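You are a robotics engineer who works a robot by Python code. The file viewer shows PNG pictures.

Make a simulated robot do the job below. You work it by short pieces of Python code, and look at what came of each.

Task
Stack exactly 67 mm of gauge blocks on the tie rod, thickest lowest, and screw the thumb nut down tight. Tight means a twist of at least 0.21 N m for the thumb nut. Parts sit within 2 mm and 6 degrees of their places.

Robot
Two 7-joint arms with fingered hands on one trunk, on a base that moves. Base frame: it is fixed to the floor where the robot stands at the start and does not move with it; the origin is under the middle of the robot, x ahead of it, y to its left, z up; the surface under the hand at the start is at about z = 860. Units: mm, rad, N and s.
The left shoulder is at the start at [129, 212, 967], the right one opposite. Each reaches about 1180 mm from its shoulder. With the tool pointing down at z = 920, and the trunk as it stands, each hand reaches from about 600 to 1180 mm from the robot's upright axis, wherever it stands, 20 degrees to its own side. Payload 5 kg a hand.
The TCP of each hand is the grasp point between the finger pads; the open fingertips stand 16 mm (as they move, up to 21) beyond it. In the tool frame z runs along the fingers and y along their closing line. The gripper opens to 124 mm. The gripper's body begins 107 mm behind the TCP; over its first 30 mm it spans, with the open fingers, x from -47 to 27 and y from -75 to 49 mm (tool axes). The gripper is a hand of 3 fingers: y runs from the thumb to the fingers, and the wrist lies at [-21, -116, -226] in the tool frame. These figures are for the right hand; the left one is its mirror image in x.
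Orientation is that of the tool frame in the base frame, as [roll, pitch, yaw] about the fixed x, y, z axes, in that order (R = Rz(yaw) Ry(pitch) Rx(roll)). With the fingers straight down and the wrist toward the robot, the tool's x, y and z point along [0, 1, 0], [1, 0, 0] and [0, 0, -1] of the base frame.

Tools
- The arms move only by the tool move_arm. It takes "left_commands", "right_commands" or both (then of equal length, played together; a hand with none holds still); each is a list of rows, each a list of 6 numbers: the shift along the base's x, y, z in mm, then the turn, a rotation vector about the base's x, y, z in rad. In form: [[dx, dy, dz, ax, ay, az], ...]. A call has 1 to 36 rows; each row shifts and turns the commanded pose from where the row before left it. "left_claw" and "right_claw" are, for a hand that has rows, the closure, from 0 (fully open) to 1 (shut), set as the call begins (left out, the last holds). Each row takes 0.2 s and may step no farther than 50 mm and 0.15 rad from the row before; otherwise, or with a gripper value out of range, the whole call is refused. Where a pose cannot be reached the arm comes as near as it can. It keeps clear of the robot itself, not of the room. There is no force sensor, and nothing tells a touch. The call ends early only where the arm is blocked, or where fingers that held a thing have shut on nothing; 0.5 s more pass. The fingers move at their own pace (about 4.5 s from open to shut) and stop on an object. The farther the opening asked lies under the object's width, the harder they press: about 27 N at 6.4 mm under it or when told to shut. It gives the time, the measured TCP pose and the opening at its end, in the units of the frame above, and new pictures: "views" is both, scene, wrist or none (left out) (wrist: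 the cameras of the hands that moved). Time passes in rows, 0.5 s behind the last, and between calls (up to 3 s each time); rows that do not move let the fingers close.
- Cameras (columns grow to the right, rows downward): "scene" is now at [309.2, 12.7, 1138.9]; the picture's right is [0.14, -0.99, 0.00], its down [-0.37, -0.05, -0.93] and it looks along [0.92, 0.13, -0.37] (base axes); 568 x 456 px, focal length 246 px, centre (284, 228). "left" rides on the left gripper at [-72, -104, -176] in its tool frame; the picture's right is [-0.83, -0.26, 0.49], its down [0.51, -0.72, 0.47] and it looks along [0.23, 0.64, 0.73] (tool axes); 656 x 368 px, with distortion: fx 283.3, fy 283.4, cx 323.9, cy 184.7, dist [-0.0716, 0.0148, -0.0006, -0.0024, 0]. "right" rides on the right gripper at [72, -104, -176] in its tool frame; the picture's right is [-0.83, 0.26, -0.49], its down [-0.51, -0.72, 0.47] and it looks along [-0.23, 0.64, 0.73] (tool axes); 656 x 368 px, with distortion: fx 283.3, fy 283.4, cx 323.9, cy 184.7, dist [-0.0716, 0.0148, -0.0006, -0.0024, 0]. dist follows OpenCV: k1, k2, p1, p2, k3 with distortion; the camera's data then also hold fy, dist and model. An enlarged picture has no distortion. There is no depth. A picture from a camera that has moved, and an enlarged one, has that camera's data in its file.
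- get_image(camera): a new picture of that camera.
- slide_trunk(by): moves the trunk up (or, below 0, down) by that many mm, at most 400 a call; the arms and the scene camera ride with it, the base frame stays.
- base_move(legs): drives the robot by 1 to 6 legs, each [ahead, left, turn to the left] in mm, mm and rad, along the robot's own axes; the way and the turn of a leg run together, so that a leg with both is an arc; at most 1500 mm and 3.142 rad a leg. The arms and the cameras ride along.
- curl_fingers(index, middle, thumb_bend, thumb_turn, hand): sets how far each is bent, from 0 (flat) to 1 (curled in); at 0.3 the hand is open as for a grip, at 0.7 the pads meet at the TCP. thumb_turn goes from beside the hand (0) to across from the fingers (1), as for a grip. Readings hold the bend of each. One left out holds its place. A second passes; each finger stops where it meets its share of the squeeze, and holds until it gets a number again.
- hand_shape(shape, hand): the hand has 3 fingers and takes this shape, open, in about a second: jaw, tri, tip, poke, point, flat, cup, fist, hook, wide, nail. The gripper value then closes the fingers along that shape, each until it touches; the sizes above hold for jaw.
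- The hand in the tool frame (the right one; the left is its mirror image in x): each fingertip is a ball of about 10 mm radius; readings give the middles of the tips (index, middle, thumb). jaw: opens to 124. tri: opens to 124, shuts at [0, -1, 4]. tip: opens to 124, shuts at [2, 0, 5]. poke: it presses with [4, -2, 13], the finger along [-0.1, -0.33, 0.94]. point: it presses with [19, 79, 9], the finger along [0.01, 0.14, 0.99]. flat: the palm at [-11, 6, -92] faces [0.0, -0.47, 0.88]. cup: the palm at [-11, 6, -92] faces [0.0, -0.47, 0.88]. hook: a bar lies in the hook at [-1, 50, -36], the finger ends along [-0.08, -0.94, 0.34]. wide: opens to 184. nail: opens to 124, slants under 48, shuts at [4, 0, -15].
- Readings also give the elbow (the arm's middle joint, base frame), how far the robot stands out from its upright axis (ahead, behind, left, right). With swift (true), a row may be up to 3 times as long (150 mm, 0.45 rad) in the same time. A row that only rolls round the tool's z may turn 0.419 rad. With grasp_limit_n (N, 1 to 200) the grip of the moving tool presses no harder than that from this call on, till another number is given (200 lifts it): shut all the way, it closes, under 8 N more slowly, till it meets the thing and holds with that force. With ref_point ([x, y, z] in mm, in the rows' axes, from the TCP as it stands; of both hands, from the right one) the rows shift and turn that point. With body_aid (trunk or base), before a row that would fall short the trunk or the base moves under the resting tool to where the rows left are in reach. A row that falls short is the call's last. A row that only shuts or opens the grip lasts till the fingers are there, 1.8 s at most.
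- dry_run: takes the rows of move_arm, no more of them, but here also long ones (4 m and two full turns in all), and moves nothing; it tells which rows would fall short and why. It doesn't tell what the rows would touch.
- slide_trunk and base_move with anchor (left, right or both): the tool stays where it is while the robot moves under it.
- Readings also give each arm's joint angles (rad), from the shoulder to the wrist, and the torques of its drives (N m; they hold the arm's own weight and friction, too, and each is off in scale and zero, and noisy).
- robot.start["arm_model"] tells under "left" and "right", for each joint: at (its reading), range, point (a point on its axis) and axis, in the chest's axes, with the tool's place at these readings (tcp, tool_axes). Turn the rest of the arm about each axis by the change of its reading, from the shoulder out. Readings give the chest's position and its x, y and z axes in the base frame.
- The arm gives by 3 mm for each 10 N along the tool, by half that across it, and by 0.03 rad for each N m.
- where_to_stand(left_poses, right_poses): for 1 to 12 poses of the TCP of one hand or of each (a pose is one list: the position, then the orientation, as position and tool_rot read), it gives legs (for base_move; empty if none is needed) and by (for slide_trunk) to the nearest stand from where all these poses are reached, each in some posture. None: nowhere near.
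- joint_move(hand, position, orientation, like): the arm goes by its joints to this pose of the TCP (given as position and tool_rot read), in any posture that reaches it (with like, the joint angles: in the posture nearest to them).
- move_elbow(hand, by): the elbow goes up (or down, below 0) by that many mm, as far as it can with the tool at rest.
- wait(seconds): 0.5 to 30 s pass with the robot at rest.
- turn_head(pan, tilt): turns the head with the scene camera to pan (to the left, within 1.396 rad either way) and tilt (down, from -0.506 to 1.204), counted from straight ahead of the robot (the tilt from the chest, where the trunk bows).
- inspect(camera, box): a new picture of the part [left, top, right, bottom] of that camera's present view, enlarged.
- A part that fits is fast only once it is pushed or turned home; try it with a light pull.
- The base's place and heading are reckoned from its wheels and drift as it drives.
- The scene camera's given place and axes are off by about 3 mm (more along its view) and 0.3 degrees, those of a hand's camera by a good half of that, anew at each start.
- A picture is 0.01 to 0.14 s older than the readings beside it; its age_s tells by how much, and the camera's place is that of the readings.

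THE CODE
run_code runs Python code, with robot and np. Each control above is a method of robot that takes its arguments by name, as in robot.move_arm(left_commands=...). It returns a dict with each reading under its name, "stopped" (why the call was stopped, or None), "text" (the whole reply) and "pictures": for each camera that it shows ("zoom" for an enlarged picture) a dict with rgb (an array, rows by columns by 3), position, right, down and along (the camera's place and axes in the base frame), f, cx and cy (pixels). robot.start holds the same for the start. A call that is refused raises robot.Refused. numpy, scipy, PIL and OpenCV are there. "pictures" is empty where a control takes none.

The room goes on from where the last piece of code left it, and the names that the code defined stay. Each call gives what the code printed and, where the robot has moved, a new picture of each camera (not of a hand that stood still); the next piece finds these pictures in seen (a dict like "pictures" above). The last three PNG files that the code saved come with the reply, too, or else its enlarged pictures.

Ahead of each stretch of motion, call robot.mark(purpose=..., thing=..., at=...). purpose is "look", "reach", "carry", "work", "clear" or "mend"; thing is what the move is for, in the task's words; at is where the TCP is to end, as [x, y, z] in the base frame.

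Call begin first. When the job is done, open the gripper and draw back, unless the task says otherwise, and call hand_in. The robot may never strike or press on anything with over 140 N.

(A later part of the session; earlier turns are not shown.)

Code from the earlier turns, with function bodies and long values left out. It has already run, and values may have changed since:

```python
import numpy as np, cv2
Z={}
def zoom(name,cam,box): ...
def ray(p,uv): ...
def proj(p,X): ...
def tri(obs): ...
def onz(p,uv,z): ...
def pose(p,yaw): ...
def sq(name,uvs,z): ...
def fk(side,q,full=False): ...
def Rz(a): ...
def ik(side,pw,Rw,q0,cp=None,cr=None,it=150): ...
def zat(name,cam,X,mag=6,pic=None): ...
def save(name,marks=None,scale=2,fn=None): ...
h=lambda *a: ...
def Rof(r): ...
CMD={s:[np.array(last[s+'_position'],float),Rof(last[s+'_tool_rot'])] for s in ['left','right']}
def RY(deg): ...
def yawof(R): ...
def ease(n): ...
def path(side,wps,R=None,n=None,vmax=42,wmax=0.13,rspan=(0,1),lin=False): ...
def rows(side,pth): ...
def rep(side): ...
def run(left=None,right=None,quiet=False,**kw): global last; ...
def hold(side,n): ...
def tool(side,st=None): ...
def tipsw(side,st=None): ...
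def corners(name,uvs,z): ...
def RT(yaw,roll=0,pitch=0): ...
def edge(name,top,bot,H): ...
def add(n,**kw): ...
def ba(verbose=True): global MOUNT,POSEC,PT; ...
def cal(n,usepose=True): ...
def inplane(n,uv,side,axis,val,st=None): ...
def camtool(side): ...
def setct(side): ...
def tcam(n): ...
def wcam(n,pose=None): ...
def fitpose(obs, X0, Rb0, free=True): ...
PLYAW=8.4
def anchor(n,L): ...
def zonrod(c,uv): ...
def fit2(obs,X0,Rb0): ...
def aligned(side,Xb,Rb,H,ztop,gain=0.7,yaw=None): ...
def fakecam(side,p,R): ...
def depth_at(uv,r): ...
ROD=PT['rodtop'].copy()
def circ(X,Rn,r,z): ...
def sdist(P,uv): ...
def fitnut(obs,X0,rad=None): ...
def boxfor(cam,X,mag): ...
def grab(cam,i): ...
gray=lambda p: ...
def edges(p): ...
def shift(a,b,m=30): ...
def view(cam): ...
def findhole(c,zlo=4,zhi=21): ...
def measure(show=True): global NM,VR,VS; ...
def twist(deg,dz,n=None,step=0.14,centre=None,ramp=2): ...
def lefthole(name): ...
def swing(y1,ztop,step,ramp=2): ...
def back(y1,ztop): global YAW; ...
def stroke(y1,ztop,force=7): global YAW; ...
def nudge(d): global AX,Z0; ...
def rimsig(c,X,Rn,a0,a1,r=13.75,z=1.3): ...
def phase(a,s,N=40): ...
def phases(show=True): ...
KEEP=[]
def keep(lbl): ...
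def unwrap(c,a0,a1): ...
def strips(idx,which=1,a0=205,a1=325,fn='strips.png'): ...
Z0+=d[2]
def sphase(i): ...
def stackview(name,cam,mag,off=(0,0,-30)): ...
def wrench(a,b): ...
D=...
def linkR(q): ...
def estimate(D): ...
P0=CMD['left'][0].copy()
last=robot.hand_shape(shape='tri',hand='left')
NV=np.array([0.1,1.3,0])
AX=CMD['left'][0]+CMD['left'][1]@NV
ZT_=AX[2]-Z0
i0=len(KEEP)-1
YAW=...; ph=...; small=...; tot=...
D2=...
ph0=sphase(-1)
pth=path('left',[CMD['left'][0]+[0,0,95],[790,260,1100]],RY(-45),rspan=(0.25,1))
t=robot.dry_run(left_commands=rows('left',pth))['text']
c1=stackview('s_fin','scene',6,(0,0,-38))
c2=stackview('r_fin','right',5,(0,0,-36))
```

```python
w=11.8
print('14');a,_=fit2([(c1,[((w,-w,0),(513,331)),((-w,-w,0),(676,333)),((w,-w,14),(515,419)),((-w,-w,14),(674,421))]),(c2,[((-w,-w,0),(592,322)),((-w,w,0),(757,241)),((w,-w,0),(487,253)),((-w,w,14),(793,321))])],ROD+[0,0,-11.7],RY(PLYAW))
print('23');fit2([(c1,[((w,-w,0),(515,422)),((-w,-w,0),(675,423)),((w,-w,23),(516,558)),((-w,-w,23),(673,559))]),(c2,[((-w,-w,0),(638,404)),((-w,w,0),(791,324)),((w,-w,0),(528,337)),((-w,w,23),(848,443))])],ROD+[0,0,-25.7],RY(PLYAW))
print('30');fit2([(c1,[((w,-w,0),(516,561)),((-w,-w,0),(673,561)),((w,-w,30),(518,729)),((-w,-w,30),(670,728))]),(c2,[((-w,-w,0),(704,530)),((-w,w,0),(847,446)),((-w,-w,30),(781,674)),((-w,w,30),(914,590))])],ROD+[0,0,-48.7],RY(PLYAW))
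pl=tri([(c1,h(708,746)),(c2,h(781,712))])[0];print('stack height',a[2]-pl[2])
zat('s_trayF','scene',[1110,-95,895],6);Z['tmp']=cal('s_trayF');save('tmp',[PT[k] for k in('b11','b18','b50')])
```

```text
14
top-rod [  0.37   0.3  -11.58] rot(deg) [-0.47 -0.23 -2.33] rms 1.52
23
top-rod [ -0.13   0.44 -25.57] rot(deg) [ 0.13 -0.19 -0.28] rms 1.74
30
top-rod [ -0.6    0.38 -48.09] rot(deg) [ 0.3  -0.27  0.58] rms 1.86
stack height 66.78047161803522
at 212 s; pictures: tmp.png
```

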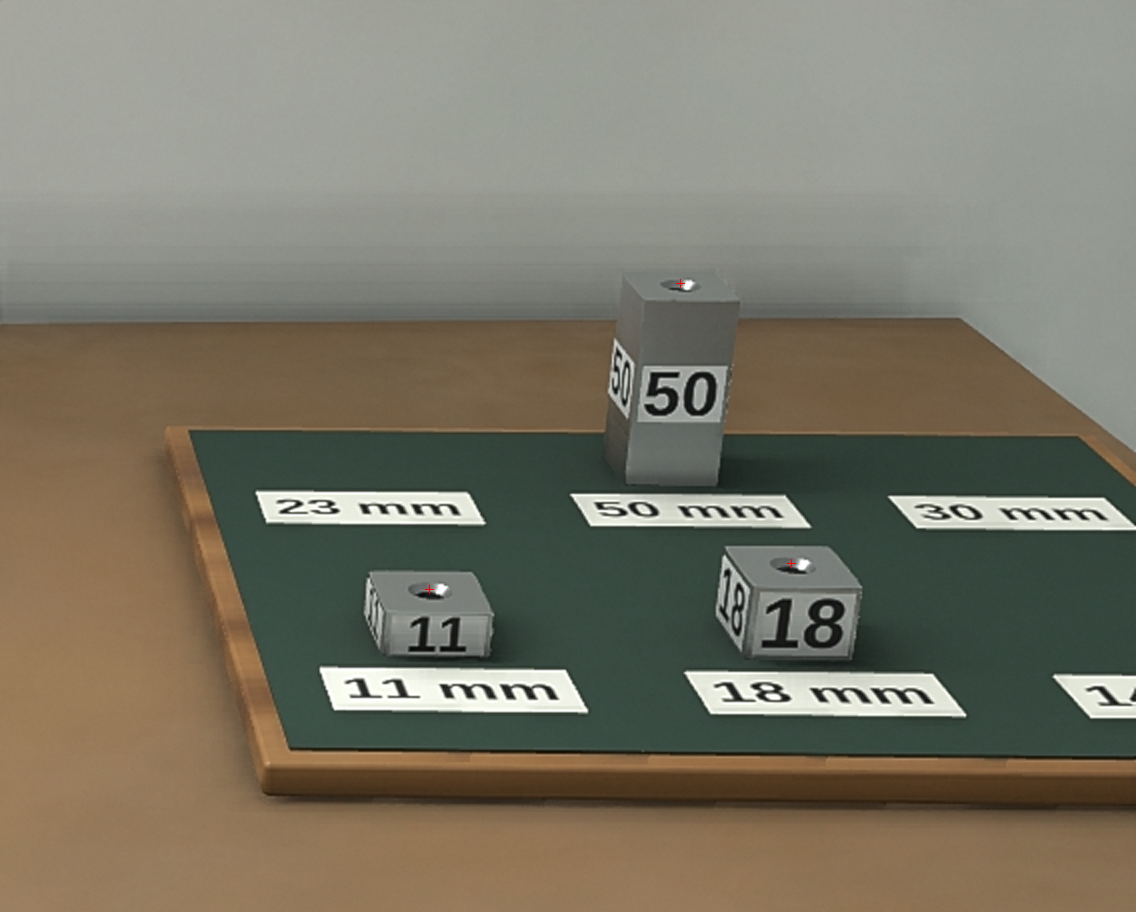

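Request:
hand_in()

```text
Handed in.
```

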